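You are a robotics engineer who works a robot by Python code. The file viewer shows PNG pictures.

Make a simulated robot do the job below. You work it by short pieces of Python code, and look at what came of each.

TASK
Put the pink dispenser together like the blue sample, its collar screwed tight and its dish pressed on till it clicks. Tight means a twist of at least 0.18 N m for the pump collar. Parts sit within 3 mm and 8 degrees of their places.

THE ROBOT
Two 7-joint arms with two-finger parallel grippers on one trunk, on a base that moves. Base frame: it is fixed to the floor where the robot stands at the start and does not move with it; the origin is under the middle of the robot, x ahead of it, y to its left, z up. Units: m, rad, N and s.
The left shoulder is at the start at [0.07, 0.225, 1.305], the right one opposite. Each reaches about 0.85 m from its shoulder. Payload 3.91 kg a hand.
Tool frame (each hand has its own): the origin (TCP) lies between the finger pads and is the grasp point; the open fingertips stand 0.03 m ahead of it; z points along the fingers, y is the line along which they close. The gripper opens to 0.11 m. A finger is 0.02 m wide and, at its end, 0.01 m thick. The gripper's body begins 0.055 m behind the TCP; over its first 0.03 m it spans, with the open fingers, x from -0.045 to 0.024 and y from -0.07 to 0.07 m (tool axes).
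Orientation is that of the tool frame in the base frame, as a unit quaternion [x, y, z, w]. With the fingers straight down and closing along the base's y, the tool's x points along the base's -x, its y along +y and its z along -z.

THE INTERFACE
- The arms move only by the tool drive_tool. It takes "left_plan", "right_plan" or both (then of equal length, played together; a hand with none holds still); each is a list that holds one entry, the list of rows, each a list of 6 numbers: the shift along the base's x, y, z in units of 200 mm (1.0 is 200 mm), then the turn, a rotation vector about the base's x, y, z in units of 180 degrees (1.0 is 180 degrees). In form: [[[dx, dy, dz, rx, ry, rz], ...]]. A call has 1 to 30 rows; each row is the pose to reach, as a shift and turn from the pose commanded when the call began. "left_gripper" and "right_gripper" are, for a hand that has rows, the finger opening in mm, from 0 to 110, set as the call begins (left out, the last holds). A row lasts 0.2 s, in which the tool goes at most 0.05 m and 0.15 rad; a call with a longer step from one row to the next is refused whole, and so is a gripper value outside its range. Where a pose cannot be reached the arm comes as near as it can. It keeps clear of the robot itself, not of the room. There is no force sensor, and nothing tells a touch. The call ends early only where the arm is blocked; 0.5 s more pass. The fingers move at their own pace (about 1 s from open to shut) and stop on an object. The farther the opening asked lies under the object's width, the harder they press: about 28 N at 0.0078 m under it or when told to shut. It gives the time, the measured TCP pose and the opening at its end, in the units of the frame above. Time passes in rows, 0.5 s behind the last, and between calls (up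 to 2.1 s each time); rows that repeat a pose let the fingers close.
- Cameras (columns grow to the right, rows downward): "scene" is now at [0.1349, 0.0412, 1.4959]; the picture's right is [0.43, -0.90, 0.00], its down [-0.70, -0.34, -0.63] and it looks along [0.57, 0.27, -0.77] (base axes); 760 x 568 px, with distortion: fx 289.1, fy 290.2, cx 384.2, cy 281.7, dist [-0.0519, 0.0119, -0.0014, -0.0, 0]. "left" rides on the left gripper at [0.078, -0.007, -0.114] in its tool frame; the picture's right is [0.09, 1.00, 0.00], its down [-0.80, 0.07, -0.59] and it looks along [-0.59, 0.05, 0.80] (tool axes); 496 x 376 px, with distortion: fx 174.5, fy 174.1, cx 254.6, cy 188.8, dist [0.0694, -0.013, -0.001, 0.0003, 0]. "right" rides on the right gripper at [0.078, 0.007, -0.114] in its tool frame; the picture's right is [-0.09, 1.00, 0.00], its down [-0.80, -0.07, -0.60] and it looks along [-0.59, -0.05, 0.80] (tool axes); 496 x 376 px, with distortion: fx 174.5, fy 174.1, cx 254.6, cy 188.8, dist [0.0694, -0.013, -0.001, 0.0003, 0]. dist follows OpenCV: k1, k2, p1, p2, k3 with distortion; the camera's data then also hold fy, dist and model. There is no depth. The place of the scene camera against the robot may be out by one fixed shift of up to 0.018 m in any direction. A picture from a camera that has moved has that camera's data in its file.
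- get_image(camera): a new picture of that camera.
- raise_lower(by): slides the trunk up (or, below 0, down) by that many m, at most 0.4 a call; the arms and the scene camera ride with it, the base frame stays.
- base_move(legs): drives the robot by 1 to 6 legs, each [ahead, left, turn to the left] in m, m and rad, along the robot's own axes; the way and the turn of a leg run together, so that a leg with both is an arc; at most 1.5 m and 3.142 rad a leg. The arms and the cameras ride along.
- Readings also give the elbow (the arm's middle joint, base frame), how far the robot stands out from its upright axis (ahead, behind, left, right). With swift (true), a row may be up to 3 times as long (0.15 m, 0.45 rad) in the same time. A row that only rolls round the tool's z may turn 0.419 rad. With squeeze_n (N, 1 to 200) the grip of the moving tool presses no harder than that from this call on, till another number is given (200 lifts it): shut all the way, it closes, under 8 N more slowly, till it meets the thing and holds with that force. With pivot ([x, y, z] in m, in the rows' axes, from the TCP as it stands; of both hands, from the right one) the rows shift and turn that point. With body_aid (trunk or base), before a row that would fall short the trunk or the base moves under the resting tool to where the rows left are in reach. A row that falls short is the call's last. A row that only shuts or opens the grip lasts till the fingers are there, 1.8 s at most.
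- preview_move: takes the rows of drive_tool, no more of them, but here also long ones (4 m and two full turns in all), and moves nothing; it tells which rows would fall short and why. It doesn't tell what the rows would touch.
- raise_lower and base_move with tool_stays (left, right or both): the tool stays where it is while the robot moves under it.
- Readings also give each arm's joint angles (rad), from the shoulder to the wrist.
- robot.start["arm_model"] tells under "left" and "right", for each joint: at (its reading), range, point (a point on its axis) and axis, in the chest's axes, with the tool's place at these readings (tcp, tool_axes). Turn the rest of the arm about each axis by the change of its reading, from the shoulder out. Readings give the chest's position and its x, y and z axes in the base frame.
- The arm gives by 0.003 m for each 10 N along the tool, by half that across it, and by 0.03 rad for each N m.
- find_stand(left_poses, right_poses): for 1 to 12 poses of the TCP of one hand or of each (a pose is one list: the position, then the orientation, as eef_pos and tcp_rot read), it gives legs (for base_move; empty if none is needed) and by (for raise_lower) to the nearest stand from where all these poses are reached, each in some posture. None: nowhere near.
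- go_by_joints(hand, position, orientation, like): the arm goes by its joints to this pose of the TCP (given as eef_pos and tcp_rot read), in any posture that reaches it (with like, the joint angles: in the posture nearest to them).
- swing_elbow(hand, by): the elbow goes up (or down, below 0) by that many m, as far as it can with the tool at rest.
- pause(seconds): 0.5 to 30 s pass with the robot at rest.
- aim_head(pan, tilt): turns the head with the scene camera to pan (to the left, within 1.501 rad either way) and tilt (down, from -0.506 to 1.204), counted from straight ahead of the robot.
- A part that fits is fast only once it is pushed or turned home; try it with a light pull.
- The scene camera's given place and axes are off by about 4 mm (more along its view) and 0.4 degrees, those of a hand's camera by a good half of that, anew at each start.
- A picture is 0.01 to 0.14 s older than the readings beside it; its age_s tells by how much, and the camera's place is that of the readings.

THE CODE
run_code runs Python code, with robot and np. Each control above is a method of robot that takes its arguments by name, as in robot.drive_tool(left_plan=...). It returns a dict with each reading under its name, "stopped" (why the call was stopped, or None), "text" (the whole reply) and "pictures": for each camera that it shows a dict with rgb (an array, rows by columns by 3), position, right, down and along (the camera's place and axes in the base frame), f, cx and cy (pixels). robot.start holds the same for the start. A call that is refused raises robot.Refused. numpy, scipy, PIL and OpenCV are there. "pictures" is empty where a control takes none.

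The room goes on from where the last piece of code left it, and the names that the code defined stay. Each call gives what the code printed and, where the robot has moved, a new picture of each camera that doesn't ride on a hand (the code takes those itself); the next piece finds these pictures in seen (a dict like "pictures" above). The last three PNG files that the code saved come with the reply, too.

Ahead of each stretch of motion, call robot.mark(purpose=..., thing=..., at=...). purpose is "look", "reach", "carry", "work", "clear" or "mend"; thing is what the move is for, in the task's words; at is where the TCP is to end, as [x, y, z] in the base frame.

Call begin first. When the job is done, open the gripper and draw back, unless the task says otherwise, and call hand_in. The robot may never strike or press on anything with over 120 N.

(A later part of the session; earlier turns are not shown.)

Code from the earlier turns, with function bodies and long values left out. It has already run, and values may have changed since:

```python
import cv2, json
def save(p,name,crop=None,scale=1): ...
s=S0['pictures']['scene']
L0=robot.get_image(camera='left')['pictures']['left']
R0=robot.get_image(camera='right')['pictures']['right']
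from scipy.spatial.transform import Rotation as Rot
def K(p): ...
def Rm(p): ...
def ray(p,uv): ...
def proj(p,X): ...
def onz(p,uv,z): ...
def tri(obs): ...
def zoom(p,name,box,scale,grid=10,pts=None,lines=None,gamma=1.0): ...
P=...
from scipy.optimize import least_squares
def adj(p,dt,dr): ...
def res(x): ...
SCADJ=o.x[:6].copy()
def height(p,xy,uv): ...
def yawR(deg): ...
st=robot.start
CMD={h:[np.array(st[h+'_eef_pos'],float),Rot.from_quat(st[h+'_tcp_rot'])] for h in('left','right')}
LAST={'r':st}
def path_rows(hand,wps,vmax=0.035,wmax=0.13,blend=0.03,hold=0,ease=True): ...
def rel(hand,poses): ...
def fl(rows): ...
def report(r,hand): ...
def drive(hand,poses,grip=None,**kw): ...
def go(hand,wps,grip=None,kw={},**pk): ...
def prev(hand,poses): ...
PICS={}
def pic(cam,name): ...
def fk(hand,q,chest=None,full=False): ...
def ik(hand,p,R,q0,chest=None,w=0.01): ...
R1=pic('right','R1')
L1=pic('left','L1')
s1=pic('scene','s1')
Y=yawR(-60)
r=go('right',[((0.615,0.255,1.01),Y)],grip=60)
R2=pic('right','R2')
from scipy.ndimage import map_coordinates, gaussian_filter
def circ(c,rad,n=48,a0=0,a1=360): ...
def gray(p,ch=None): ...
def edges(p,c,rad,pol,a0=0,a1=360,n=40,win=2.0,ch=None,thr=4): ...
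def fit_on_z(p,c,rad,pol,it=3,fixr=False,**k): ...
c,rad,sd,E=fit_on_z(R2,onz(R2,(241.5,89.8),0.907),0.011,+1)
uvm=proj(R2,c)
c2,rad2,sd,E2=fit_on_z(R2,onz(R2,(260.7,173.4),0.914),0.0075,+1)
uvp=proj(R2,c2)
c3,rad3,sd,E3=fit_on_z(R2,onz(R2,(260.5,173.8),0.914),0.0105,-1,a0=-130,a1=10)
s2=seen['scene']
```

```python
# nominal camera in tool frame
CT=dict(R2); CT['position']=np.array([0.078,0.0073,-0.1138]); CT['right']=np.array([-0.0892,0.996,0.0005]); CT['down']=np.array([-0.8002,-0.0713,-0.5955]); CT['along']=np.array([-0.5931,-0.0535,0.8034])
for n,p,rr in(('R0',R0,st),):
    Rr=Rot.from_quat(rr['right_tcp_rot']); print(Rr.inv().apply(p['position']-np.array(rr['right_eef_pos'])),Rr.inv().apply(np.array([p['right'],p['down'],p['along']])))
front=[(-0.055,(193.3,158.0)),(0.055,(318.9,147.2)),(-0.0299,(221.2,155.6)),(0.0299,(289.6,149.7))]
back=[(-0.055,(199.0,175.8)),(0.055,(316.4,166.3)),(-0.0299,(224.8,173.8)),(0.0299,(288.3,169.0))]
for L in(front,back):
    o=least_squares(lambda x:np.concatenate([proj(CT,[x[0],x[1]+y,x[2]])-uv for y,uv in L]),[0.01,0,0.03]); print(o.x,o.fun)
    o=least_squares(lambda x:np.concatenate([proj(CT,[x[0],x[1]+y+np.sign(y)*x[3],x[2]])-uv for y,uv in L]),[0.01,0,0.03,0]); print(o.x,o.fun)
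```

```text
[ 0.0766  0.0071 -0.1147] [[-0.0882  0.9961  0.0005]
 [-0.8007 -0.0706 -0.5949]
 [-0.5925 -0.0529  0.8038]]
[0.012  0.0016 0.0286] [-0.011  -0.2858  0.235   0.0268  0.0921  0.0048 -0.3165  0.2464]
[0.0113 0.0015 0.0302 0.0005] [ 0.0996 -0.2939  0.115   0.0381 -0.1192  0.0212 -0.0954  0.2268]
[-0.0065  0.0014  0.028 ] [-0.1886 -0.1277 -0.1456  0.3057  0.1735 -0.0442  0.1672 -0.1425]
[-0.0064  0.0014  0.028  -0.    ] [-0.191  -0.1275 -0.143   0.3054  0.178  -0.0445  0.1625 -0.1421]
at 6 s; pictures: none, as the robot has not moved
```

```python
CN=np.array([0.078,0.0073,-0.1138])
CC=dict(CT); CC['position']=np.array([0.0753,0.0058,-0.1125])
def camat(p,pos,R,C=None):
    C=C or CC; q=dict(p); q['position']=np.array(pos)+R.apply(C['position'])
    for k in('right','down','along'): q[k]=R.apply(C[k])
    return q
_pic=pic
def pic(cam,name):
    p=_pic(cam,name)
    if cam=='right': p['cmd']=(CMD['right'][0].copy(),CMD['right'][1]); p['q']=np.array(LAST['r']['right_joint angles'])
    return p
R2['cmd']=(CMD['right'][0].copy(),CMD['right'][1]); R2['q']=np.array(r['right_joint angles'])
def cc(p): return camat(p,*p['cmd'])     # camera in the commanded frame
print(onz(cc(R2),uvp,0.916),onz(cc(R2),uvm,0.909))
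t=onz(cc(R2),uvp,0.916)
r=go('right',[((t[0],t[1],0.985),Y),((t[0],t[1],0.966),Y)],grip=44,vmax=0.025)
R3=pic('right','R3'); save(R3,'a.png',(120,0,400,220),4.5)
```

```text
[0.6434 0.2116 0.916 ] [0.5815 0.2915 0.909 ]
right t 7.6 stopped None pos [0.6417 0.2141 0.9655] err mm [-1.7  2.5 -0.5] rot err deg [-0.14  0.21 -0.  ] w 0.0444 
  q [1.873, 0.34, -2.361, 1.401, -0.932, 0.387, -2.602] trunk [-0.8, 0.14]
at 8 s; pictures: scene, a.png
```

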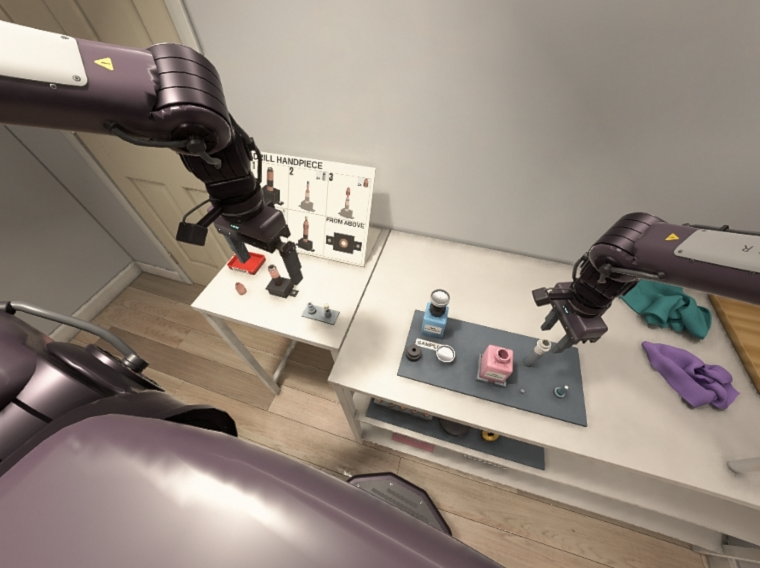

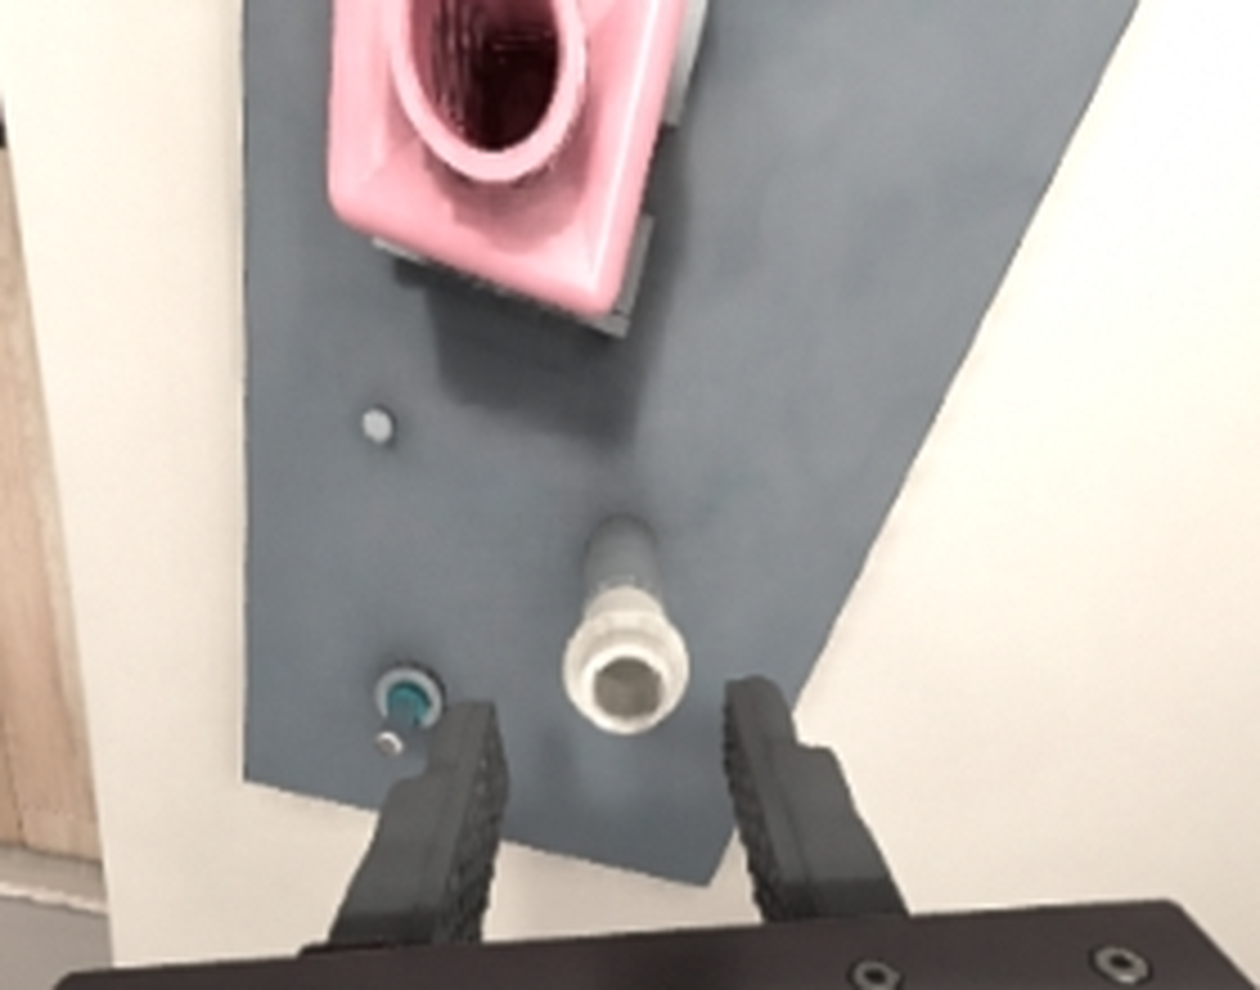

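```python
zoom(R3,'a.png',(230,105,290,175),15)
zoom(R3,'b.png',(188,80,222,110),28,grid=5)
zoom(R3,'c.png',(190,138,235,180),22,grid=5)
```

```text
at 8 s; pictures: a.png, b.png, c.png
```

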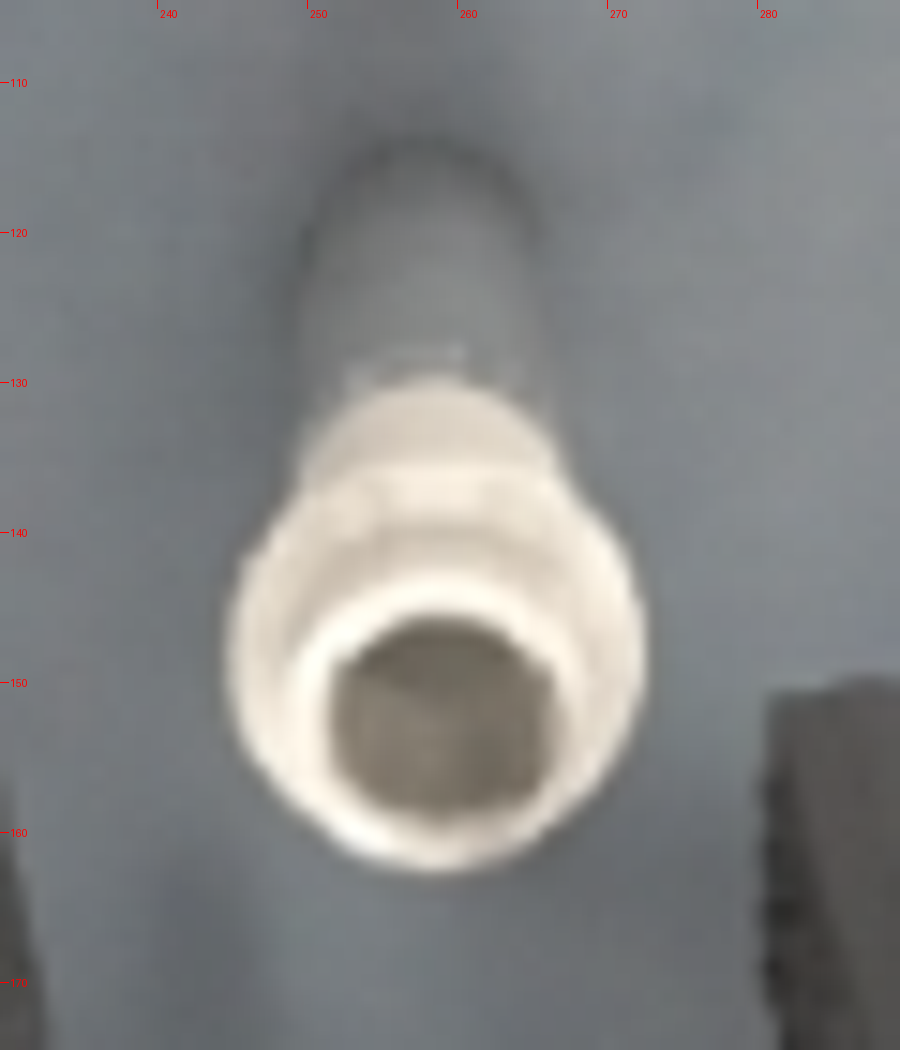

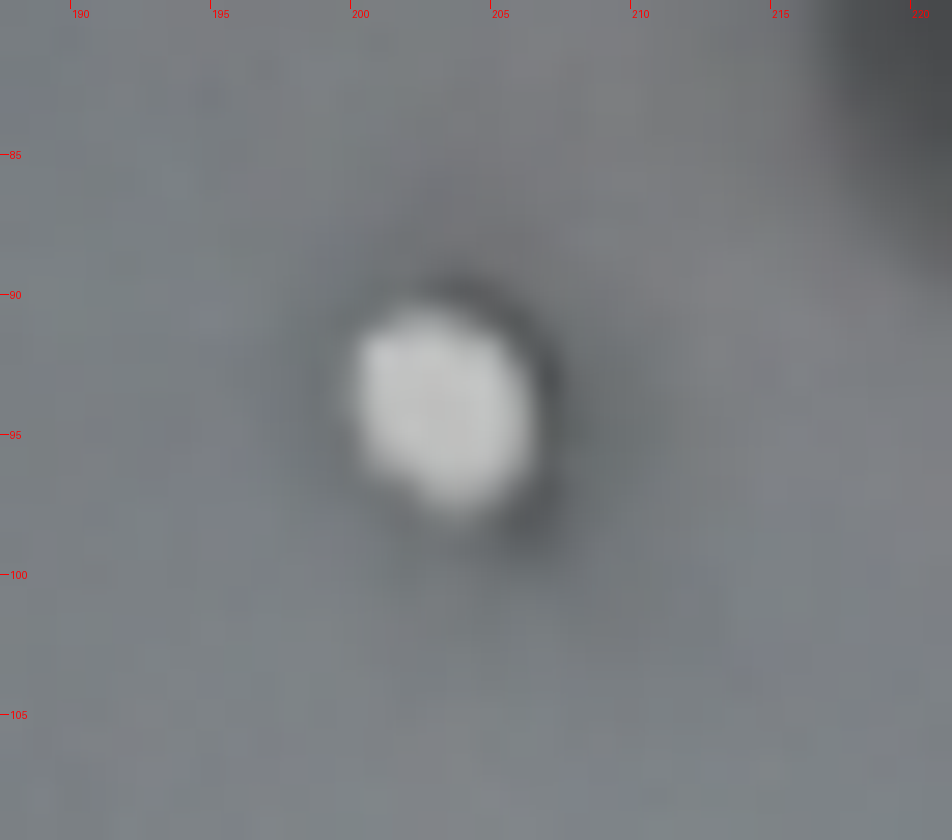

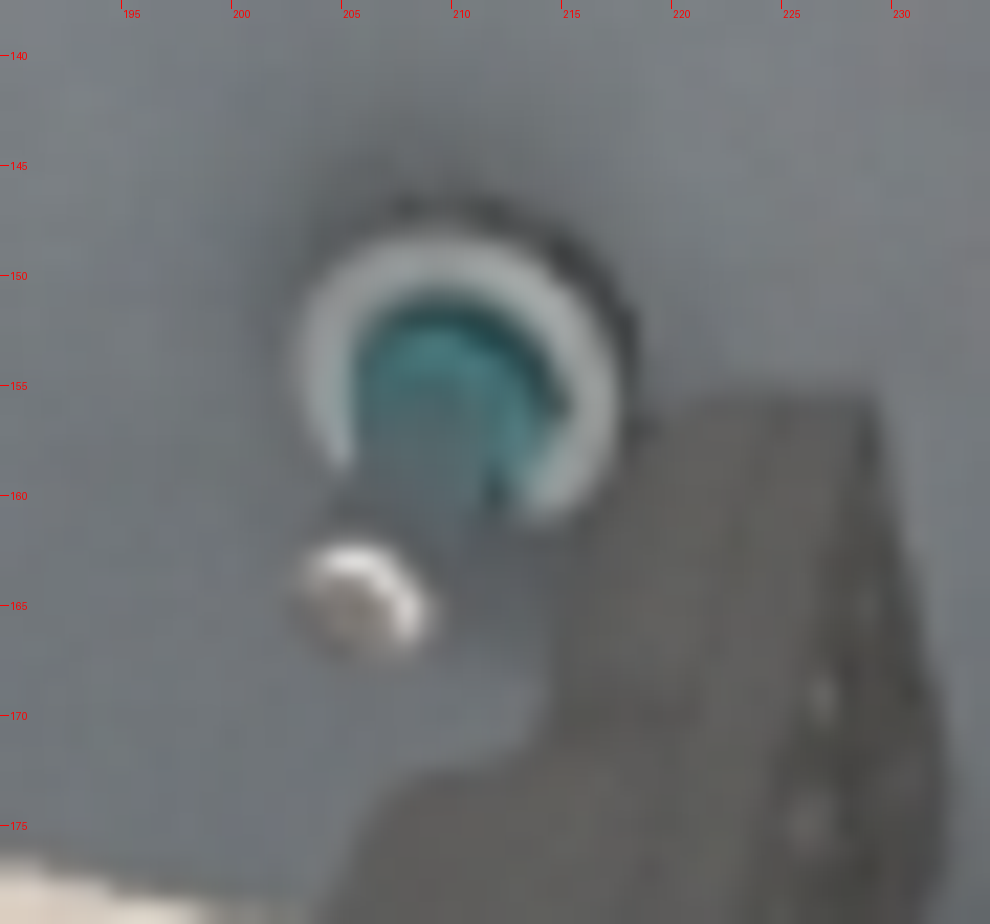

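```python
OBS={}
def addc(name,key,uv,z,rad,pol,show=False,**k):
    p=PICS[name]; c,rr,sd,E=fit_on_z(p,onz(p,uv,z),rad,pol,**k); u=proj(p,c)
    OBS.setdefault(key,{})[name]=u; print(name,key,np.round(u,2),'r',round(rr*1e3,2),'sd',round(sd*1e3,2),len(E)); return E
def addp(name,key,uv): OBS.setdefault(key,{})[name]=np.array(uv,float)
PICS.update(R0=R0,L0=L0,s0=s)
PICS['s3']=seen['scene']
for n in ('R0','R1','R2','L0','L1','s0','s1'):
    addc(n,'mouth',proj(PICS[n] if n[0]!='s' else adj(PICS[n],SCADJ[:3],SCADJ[3:]),[0.5805,0.297,0.907]),0.907,0.011,+1,it=5)
addc('R3','mouth',(228.5,9),0.907,0.0112,+1,a0=-160,a1=40,fixr=True)
addc('R2','ptop',(260.7,173.4),0.914,0.0075,+1); addc('R3','ptop',(259,152.2),0.914,0.0075,+1)
addc('s1','ptop',(545,342.2),0.914,0.0075,+1); addc('s0','ptop',(405.2,264),0.914,0.0075,+1)
addp('L1','ptop',(6.3,181.3))
addp('R2','peg',(217.3,124.7)); addp('R3','peg',(203.4,94.0)); addp('s1','peg',(521.6,389.8)); addp('L1','peg',(28.6,129.7)); addp('R0','peg',(335.6,143.7)); addp('L0','peg',(197.2,173.3)); addp('s0','peg',(391.2,306.8))
addp('R3','stem',(205.9,164.8)); addp('s1','stem',(565.6,386.6)); addp('R0','stem',(304.9,164.1)); addp('s0','stem',(423.5,301.6))
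zoom(R1,'a.png',(110,55,320,190),6)
zoom(R3,'b.png',(160,130,300,210),8)
zoom(s1,'c.png',(390,280,600,430),6)
```

```text
R0 mouth [388.75 165.23] r 10.74 sd 0.28 40
R1 mouth [208.91 144.68] r 11.36 sd 0.21 40
R2 mouth [241.37  90.22] r 11.19 sd 0.21 40
L0 mouth [219.43 200.73] r 10.68 sd 0.34 40
L1 mouth [ 31.87 157.33] r 10.81 sd 0.41 40
s0 mouth [368.27 271.84] r 10.39 sd 0.28 40
s1 mouth [502.37 353.49] r 10.93 sd 0.24 40
R3 mouth [227.34   9.7 ] r 11.2 sd 0.11 40
R2 ptop [260.74 173.6 ] r 7.53 sd 0.28 40
R3 ptop [259.09 152.77] r 7.71 sd 0.37 40
s1 ptop [545.   342.29] r 7.47 sd 0.4 40
s0 ptop [405.31 264.16] r 6.35 sd 0.35 40
at 8 s; pictures: a.png, b.png, c.png
```

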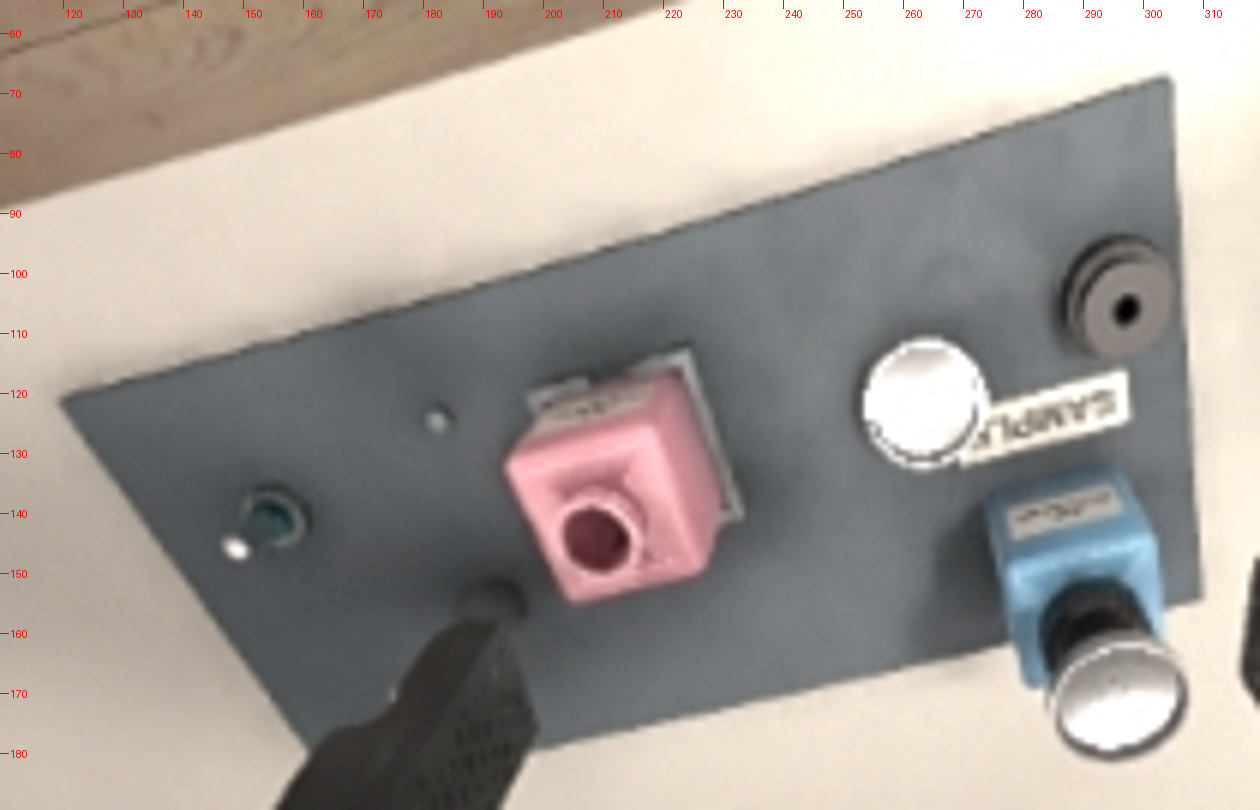

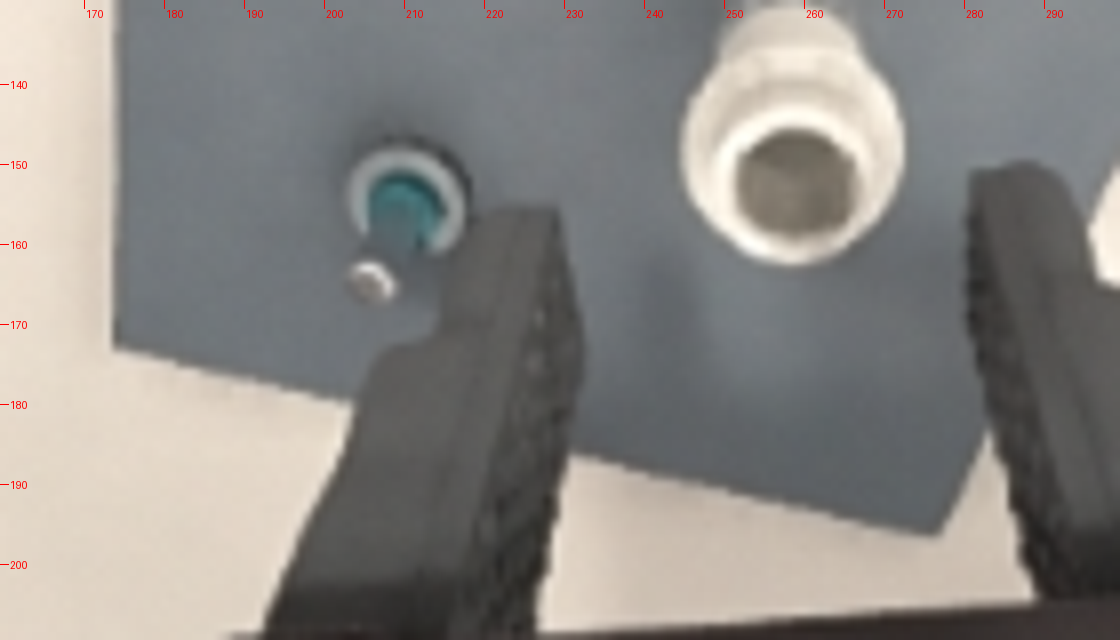

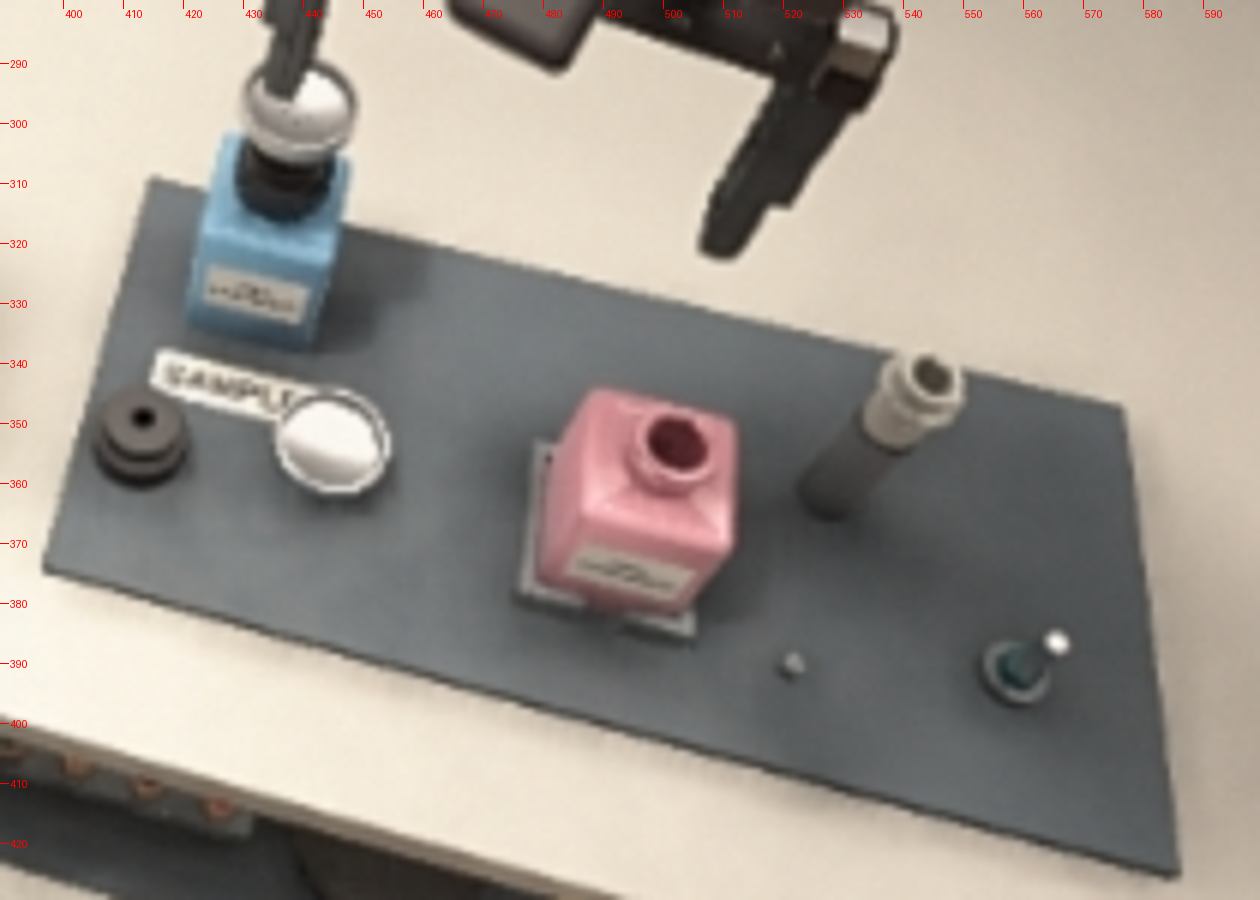

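```python
for k,v in P.items():
    kk={'collar_hole':'collar','dish':'dish'}.get(k,k)
    if k in('mat_fl','mat_fr','mat_br','collar_hole','dish'):
        for p,uv in v: addp({id(s):'s0',id(L0):'L0',id(R0):'R0'}[id(p)],kk,uv)
addp('R1','mat_fl',(304.8,66.8)); addp('R1','mat_fr',(119.2,121.0)); addp('R1','mat_bl',(309.7,154.2)); addp('R1','peg',(182.3,124.6)); addp('R1','stem',(148.7,145.7)); addp('R1','collar',(297.2,105.9)); addp('R1','dish',(263.4,121.7))
addp('s1','mat_fl',(396.3,374.3)); addp('s1','mat_fr',(586.3,425.3)); addp('s1','mat_br',(577,347.4)); addp('s1','mat_bl',(414,308.6)); addp('s1','collar',(413.2,349.0)); addp('s1','dish',(444.9,352.9))
addp('R3','mat_fr',(173.5,172.9)); addp('R3','mat_br',(276.9,196.5)); addp('R2','mat_fr',(189.9,183.2)); addp('R2','mat_br',(274.9,201.7))
addp('L1','mat_br',(26.6,185.3)); addp('L0','mat_bl',(294,208)); 
def bundle(names,verbose=True,sig_cmd=0.0007,sig_rot=0.002):
    keys=[k for k in OBS if sum(n in names for n in OBS[k])>=2]
    base={}
    for n in names:
        p=PICS[n]; base[n]=cc(p) if 'cmd' in p else p
    X0=np.array([tri([(base[n],uv) for n,uv in OBS[k].items() if n in names])[0] for k in keys])
    N=len(names)
    def cams(x): return {n:adj(base[n],x[6*i:6*i+3],x[6*i+3:6*i+6]) for i,n in enumerate(names)}
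    def res(x):
        C=cams(x); X=x[6*N:].reshape(-1,3); r=[]
        for n in names:
            ks=[j for j,k in enumerate(keys) if n in OBS[k]]
            if ks: r+=list(((np.atleast_2d(proj(C[n],X[ks]))-np.array([OBS[keys[j]][n] for j in ks]))/0.3).ravel())
        for i,n in enumerate(names):
            a,b=(sig_cmd,sig_rot) if 'cmd' in PICS[n] else ((0.008,0.006) if n[0]=='s' else (0.005,0.005))
            r+=list(x[6*i:6*i+3]/a)+list(x[6*i+3:6*i+6]/b)
        zs=[X[j,2] for j,k in enumerate(keys) if k.startswith('mat_')]
        r+=[(z-np.mean(zs))/0.0005 for z in zs]
        return np.array(r)
    o=least_squares(res,np.r_[np.zeros(6*N),X0.ravel()],loss='soft_l1',f_scale=2.0)
    cov=np.linalg.inv(o.jac.T@o.jac); sd=np.sqrt(np.diag(cov))
    X=dict(zip(keys,o.x[6*N:].reshape(-1,3)))
    if verbose:
        print('cost',o.cost,len(o.fun))
        for i,n in enumerate(names): print(n,np.round(o.x[6*i:6*i+3]*1e3,1),np.round(o.x[6*i+3:6*i+6]*1e3,1))
        for j,k in enumerate(keys): print(k,X[k],np.round(sd[6*N+3*j:6*N+3*j+3]*1e3,1))
    return X,cams(o.x)
X,CAM=bundle(['R0','L0','s0','R1','L1','s1','R2','R3'])
p=CAM['R3']; zt=X['ptop'][2]
for dz in (0.008,0.010,0.012):
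    c,rr,sd,E=fit_on_z(p,[*X['ptop'][:2],zt-dz],0.0145,-1,a0=-170,a1=50); print('flange',dz,c,rr,sd)
c,rr,sd,E=fit_on_z(p,[*X['ptop'][:2],zt],0.0098,-1,a0=60,a1=180,win=1.5); print('top outer',c,rr,sd)
```

```text
cost 25.279556481297465 164
R0 [ 2.3 -5.6  0.9] [-0.5 -0.6  0.2]
L0 [ 1.  -3.5 -0.8] [-2.9  1.8  2.2]
s0 [  2.1 -14.4  -0.7] [3.6 2.4 0.1]
R1 [-0.5 -3.9  0.9] [-1.6 -3.7 -0.7]
L1 [-3.6 -2.1  3.7] [4.6 0.8 8.1]
s1 [  5.1 -10.8  -4.4] [ 1.   3.7 -0.4]
R2 [ 0.9  1.1 -0. ] [ 0.9 -1.5 -1.1]
R3 [-1.  -0.5 -0. ] [-1.5  0.9 -1.1]
mouth [0.5828 0.2923 0.905 ] [0.7 0.7 1.5]
ptop [0.6464 0.2102 0.9105] [0.9 1.  1.7]
peg [0.5642 0.2135 0.8116] [0.8 0.9 2. ]
stem [0.5967 0.1317 0.8452] [0.9 1.3 1.9]
mat_fl [0.4809 0.4993 0.8026] [1.2 1.6 2.2]
mat_fr [0.5465 0.0638 0.8028] [0.9 1.7 2.1]
mat_br [0.744  0.0936 0.8028] [1.5 1.6 2.2]
collar [0.5451 0.4827 0.8338] [1.1 1.5 2.2]
dish [0.5708 0.4081 0.8282] [1.  1.1 2.2]
mat_bl [0.6783 0.5294 0.8028] [1.6 1.8 2.2]
flange 0.008 [0.6462 0.2099 0.9025] 0.014804214629946806 0.00034888127481375557
flange 0.01 [0.6466 0.2091 0.9005] 0.014979473533762116 0.0003535045895163278
flange 0.012 [0.647  0.2083 0.8985] 0.015136930679898646 0.00034802898564609036
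top outer [0.6459 0.2102 0.9105] 0.01056395735070002 0.00012992715140210624
at 8 s; pictures: none, as the robot has not moved
```

```python
r=go('right',[((0.6472,0.2107,0.955),Y),((0.6472,0.2107,0.9362),Y)],grip=38,vmax=0.015)
R4=pic('right','R4'); L4=pic('left','L4'); s4=pic('scene','s4')
addc('R4','ptop',proj(cc(R4),X['ptop']),0.9105,0.0075,+1,it=5)
zoom(R4,'a.png',(180,70,320,210),7,gamma=0.7)
zoom(s4,'b.png',(510,305,580,375),14,gamma=0.7)
zoom(L4,'c.png',(0,140,80,215),13,gamma=0.7)
```

```text
right t 8.8 stopped None pos [0.6441 0.2119 0.9369] err mm [-3.1  1.2  0.7] rot err deg [ 0.  0. -0.] w 0.0375 
  q [1.794, 0.332, -2.349, 1.346, -0.916, 0.349, -2.627] trunk [-0.8, 0.14]
R4 ptop [257.13 164.14] r 8.2 sd 0.51 40
at 9 s; pictures: scene, a.png, b.png, c.png
```

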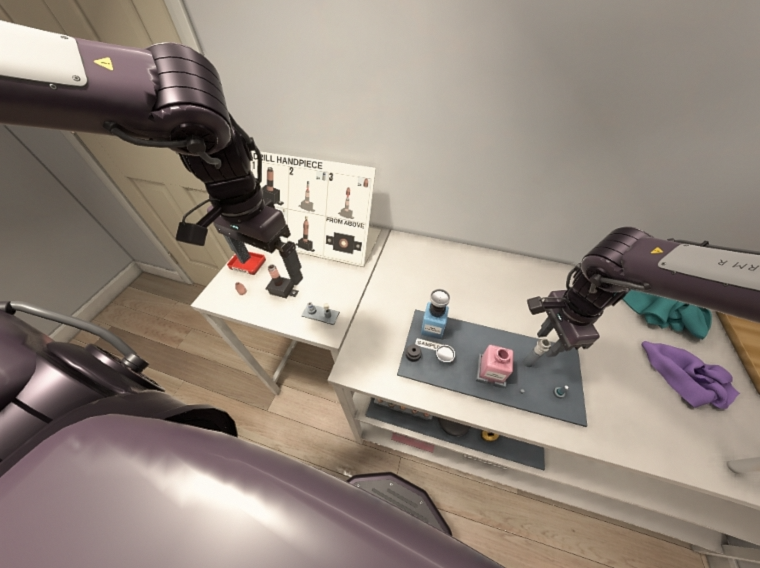

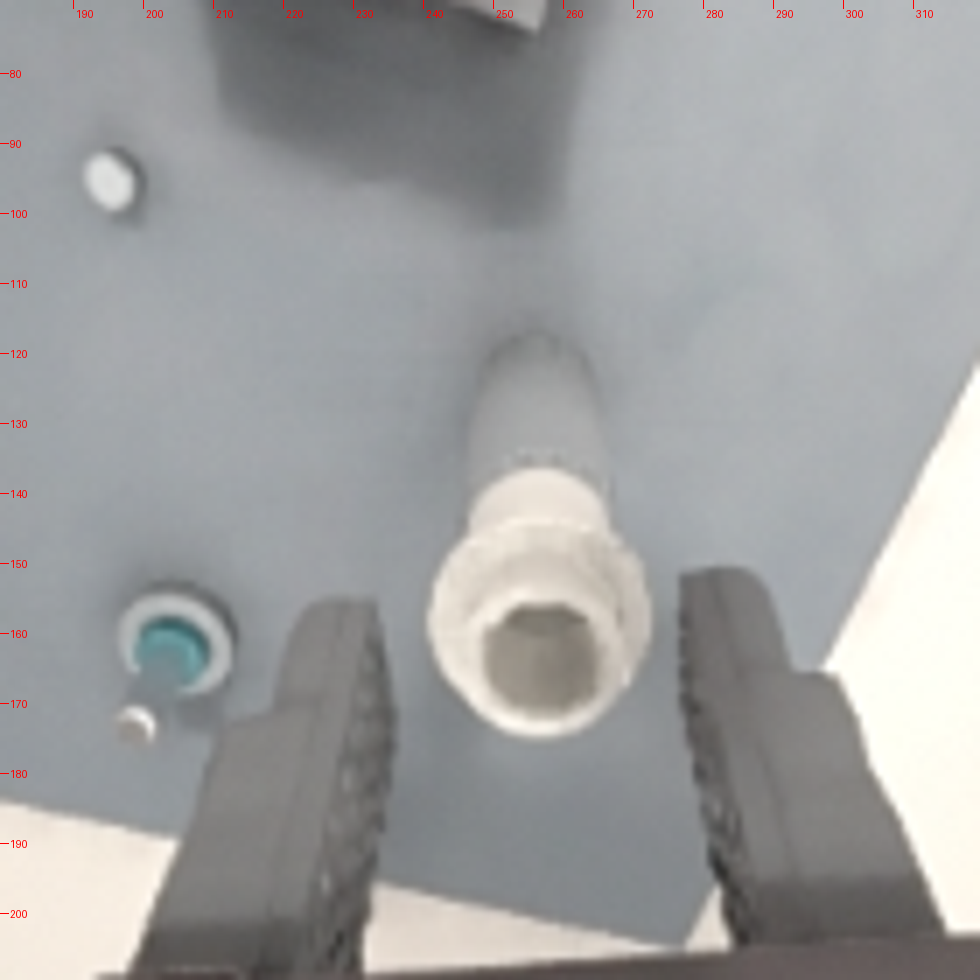

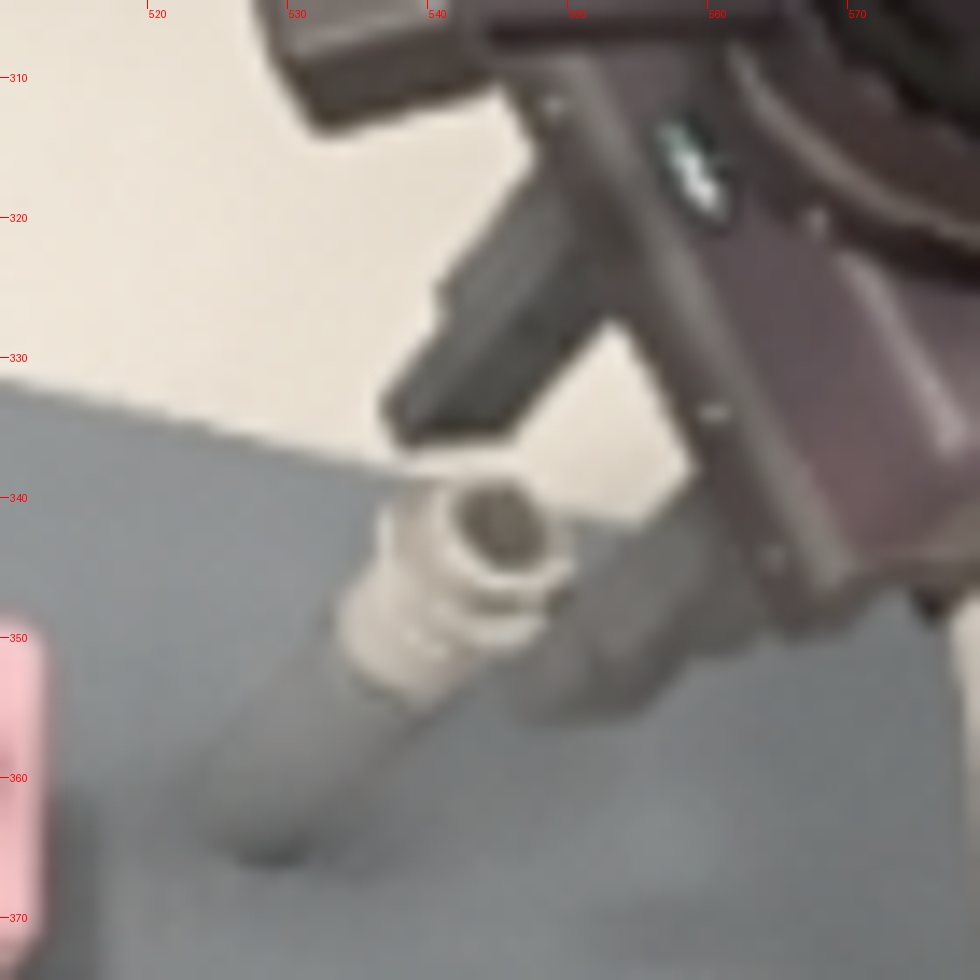

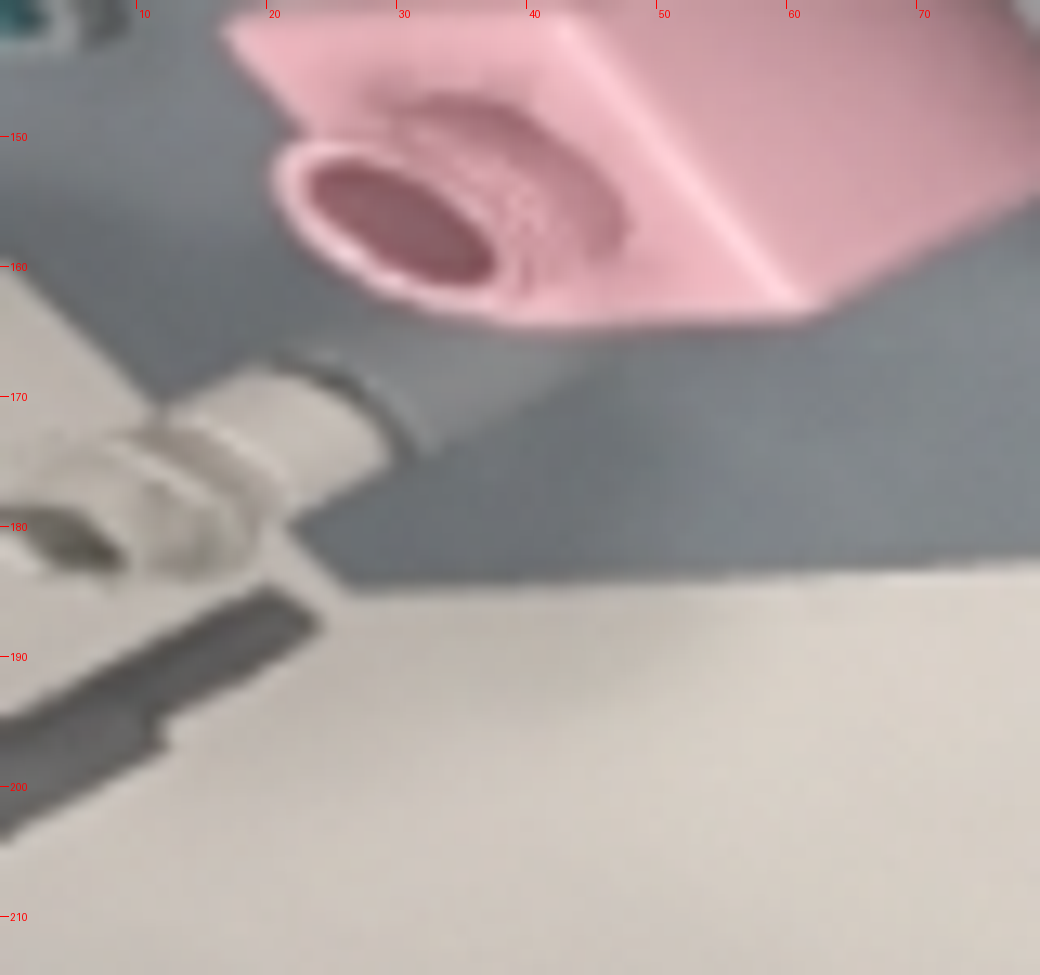

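```python
def intool(uv,z): return onz(CC,uv,z)
for z in (0.023,0.0257,0.028): print(z,intool((256.9,163.8),z))
zoom(R4,'a.png',(230,130,285,182),18,gamma=1.3)
addp('R4','ptop',(256.9,163.8)); addp('R4','peg',(195.2,95.5)); addp('R4','stem',(198.9,173.2)); addp('R4','mat_br',(277.2,204.8))
X,CAM=bundle(['R0','L0','s0','R1','L1','s1','R2','R3','R4'])
def fingers(w,pos,R):
    L=[]
    for sg in(-1,1):
        y=sg*w/2; L.append(pos+R.apply(np.array([[-0.0095,y,0.0],[-0.0095,y,0.03],[0.0095,y,0.03],[0.0095,y,0.0]])))
    return L
tp=CMD['right'][0]+(CAM['R4']['position']-cc(R4)['position'])
sv=dict(CAM['s1']); sv['rgb']=s4['rgb']
zoom(sv,'b.png',(510,305,580,375),14,gamma=0.7,lines=[proj(sv,l) for l in fingers(0.0375,tp,Y)]+[proj(sv,circ(X['ptop'],0.0075))])
```

```text
0.023 [0.0022 0.0012 0.023 ]
0.0257 [0.0007 0.0011 0.0257]
0.028 [-0.0005  0.001   0.028 ]
cost 28.825286459259882 178
R0 [ 2.4 -5.6  0.8] [-0.8 -0.9  0.4]
L0 [ 0.9 -3.  -0.8] [-2.8  1.8  2.6]
s0 [  1.8 -14.8  -0.4] [3.7 2.2 0.6]
R1 [-0.3 -3.4  0.7] [-1.2 -4.  -0.4]
L1 [-4.1 -1.5  3.9] [5.5 0.9 9.6]
s1 [  4.7 -10.8  -3.9] [1.8 3.5 0.3]
R2 [ 1.4  1.5 -0.1] [ 1.7 -2.1 -0.4]
R3 [-0.4 -0.2 -0.3] [-0.5  0.4 -0.5]
R4 [-0.7 -0.5  0.4] [-1.9  0.7 -1.5]
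mouth [0.5834 0.2928 0.9041] [0.6 0.6 1.4]
ptop [0.6473 0.2104 0.9095] [0.7 0.9 1.6]
peg [0.5648 0.2138 0.8104] [0.6 0.8 1.8]
stem [0.5974 0.1318 0.8441] [0.6 1.2 1.7]
mat_fl [0.4813 0.5003 0.8012] [1.1 1.5 2. ]
mat_fr [0.5472 0.0638 0.8014] [0.8 1.5 1.9]
mat_br [0.7454 0.0938 0.8013] [1.3 1.4 2. ]
collar [0.5457 0.4837 0.8326] [1.  1.4 2. ]
dish [0.5714 0.4089 0.827 ] [0.9 1.1 2. ]
mat_bl [0.6793 0.5306 0.8014] [1.5 1.7 2. ]
at 9 s; pictures: a.png, b.png
```

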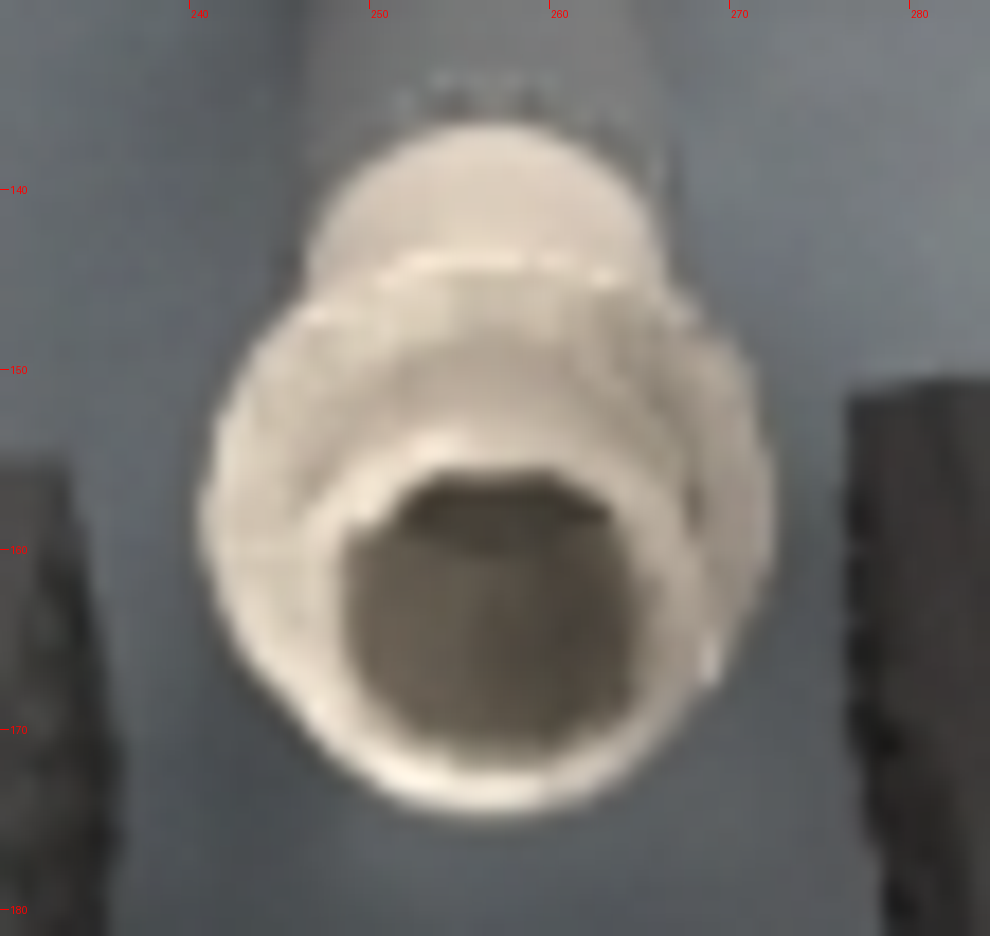

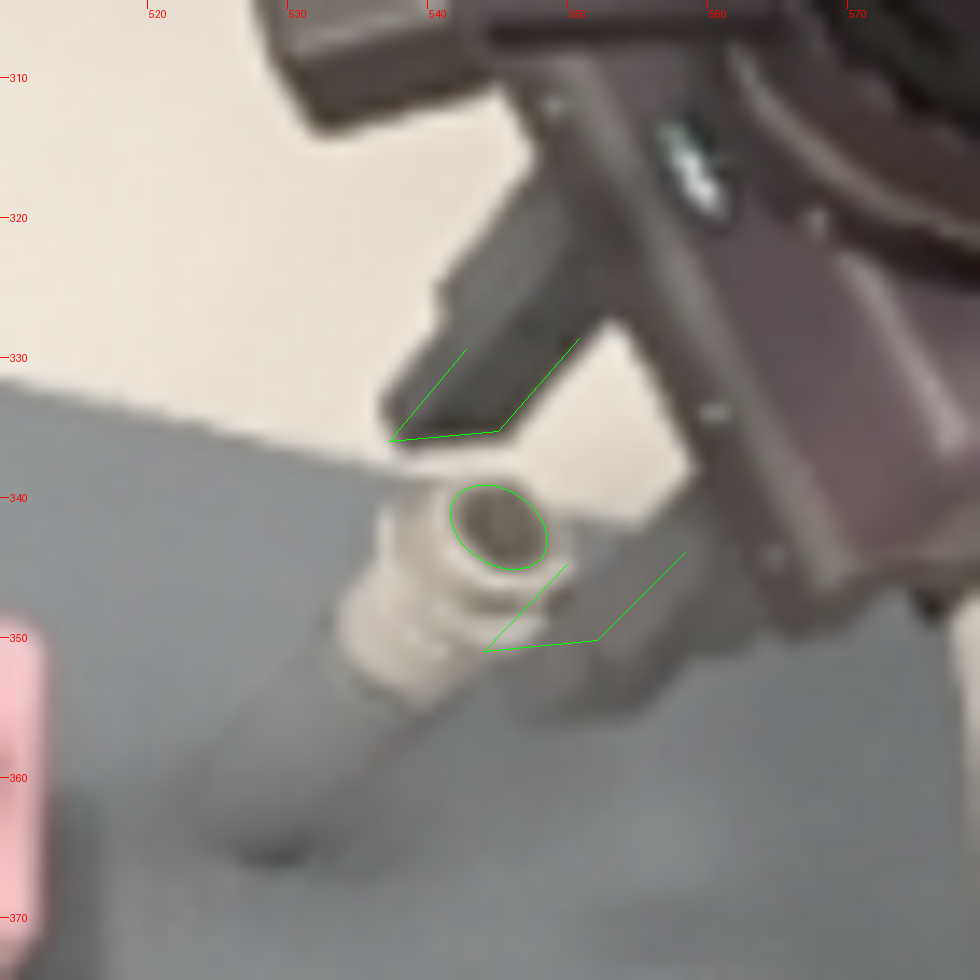

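```python
p=CMD['right'][0]+Y.apply([0.0005,0.0010,0.0010])
r=drive('right',[(p,Y)]*6,grip=0,squeeze_n=15)
R5=pic('right','R5'); s5=pic('scene','s5')
zoom(R5,'a.png',(215,120,300,200),12,gamma=0.9)
zoom(s5,'b.png',(510,305,580,375),14,gamma=0.7)
```

```text
right t 10.2 stopped None pos [0.6464 0.2128 0.9361] err mm [-1.4  1.2  0.9] rot err deg [-0.2   0.11 -0.  ] w 0.0206 
  q [1.789, 0.321, -2.351, 1.328, -0.918, 0.358, -2.63] trunk [-0.8, 0.14]
at 10 s; pictures: scene, a.png, b.png
```

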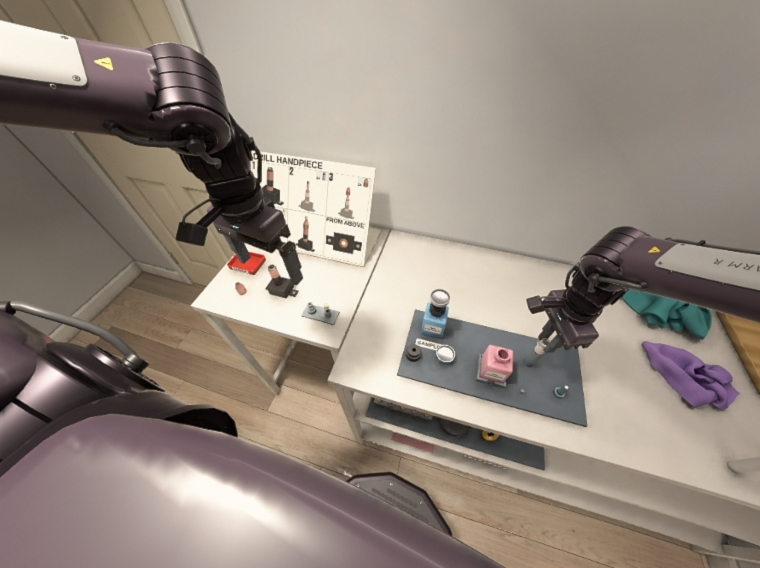

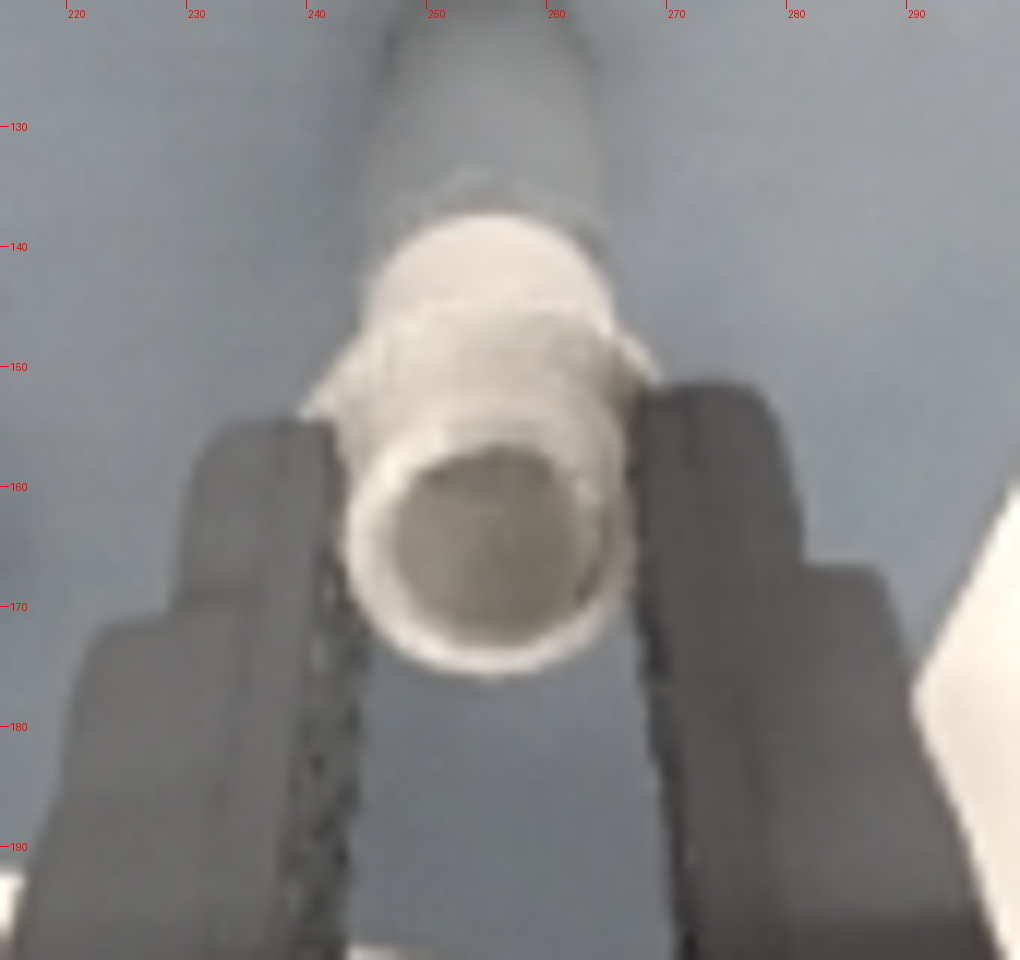

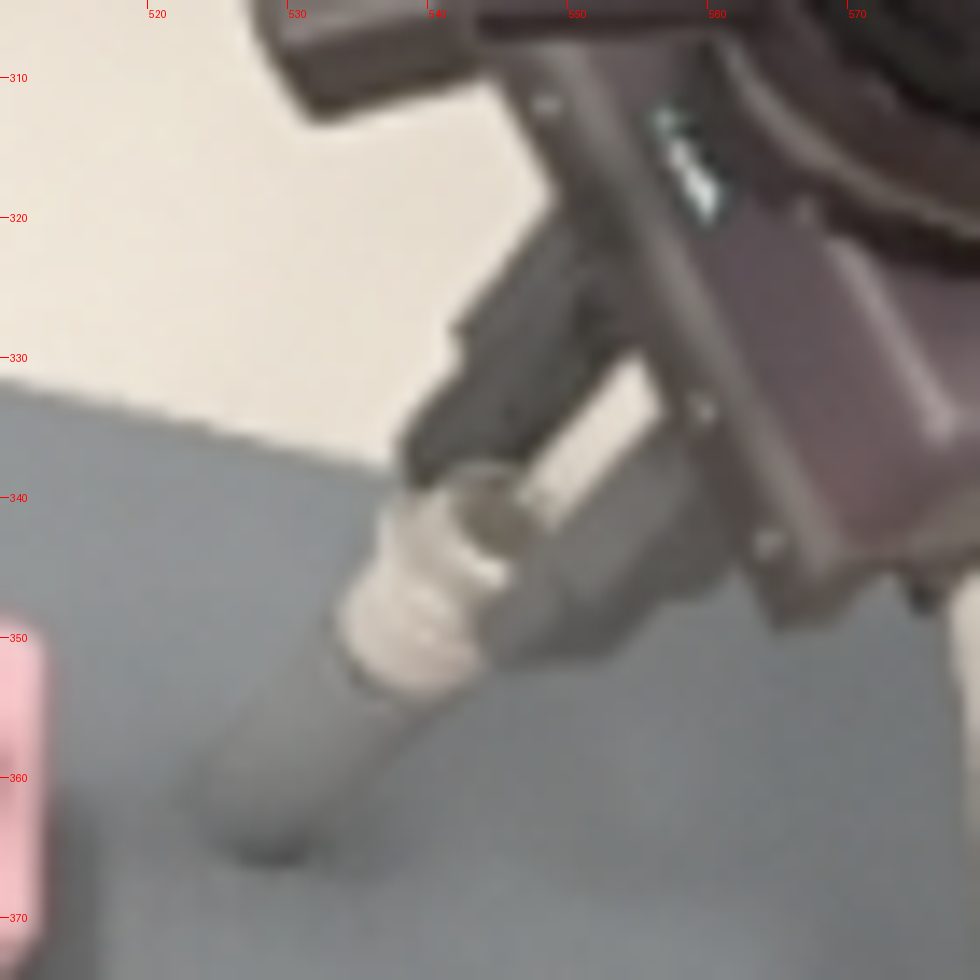

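```python
robot.mark(purpose='carry',thing='pump body',at=[0.5838,0.2932,0.938])
p=CMD['right'][0].copy(); PUMP_GRIP=p.copy()
r=go('right',[((p[0],p[1],1.052),Y),((0.5836,0.2930,1.050),Y)],vmax=0.022,blend=0.022)
R6=pic('right','R6'); s6=pic('scene','s6'); L6=pic('left','L6')
zoom(R6,'a.png',(195,80,315,200),8,gamma=0.9)
zoom(s6,'b.png',(465,280,585,400),8,gamma=0.8)
zoom(L6,'c.png',(0,115,110,215),9,gamma=0.8)
```

```text
right t 13.1 stopped None pos [0.5842 0.2956 1.0503] err mm [0.6 2.6 0.3] rot err deg [-0.4   0.23 -0.1 ] w 0.0206 
  q [2.025, 0.316, -2.157, 1.653, -1.108, 0.393, -2.375] trunk [-0.8, 0.14]
at 13 s; pictures: scene, a.png, b.png, c.png
```

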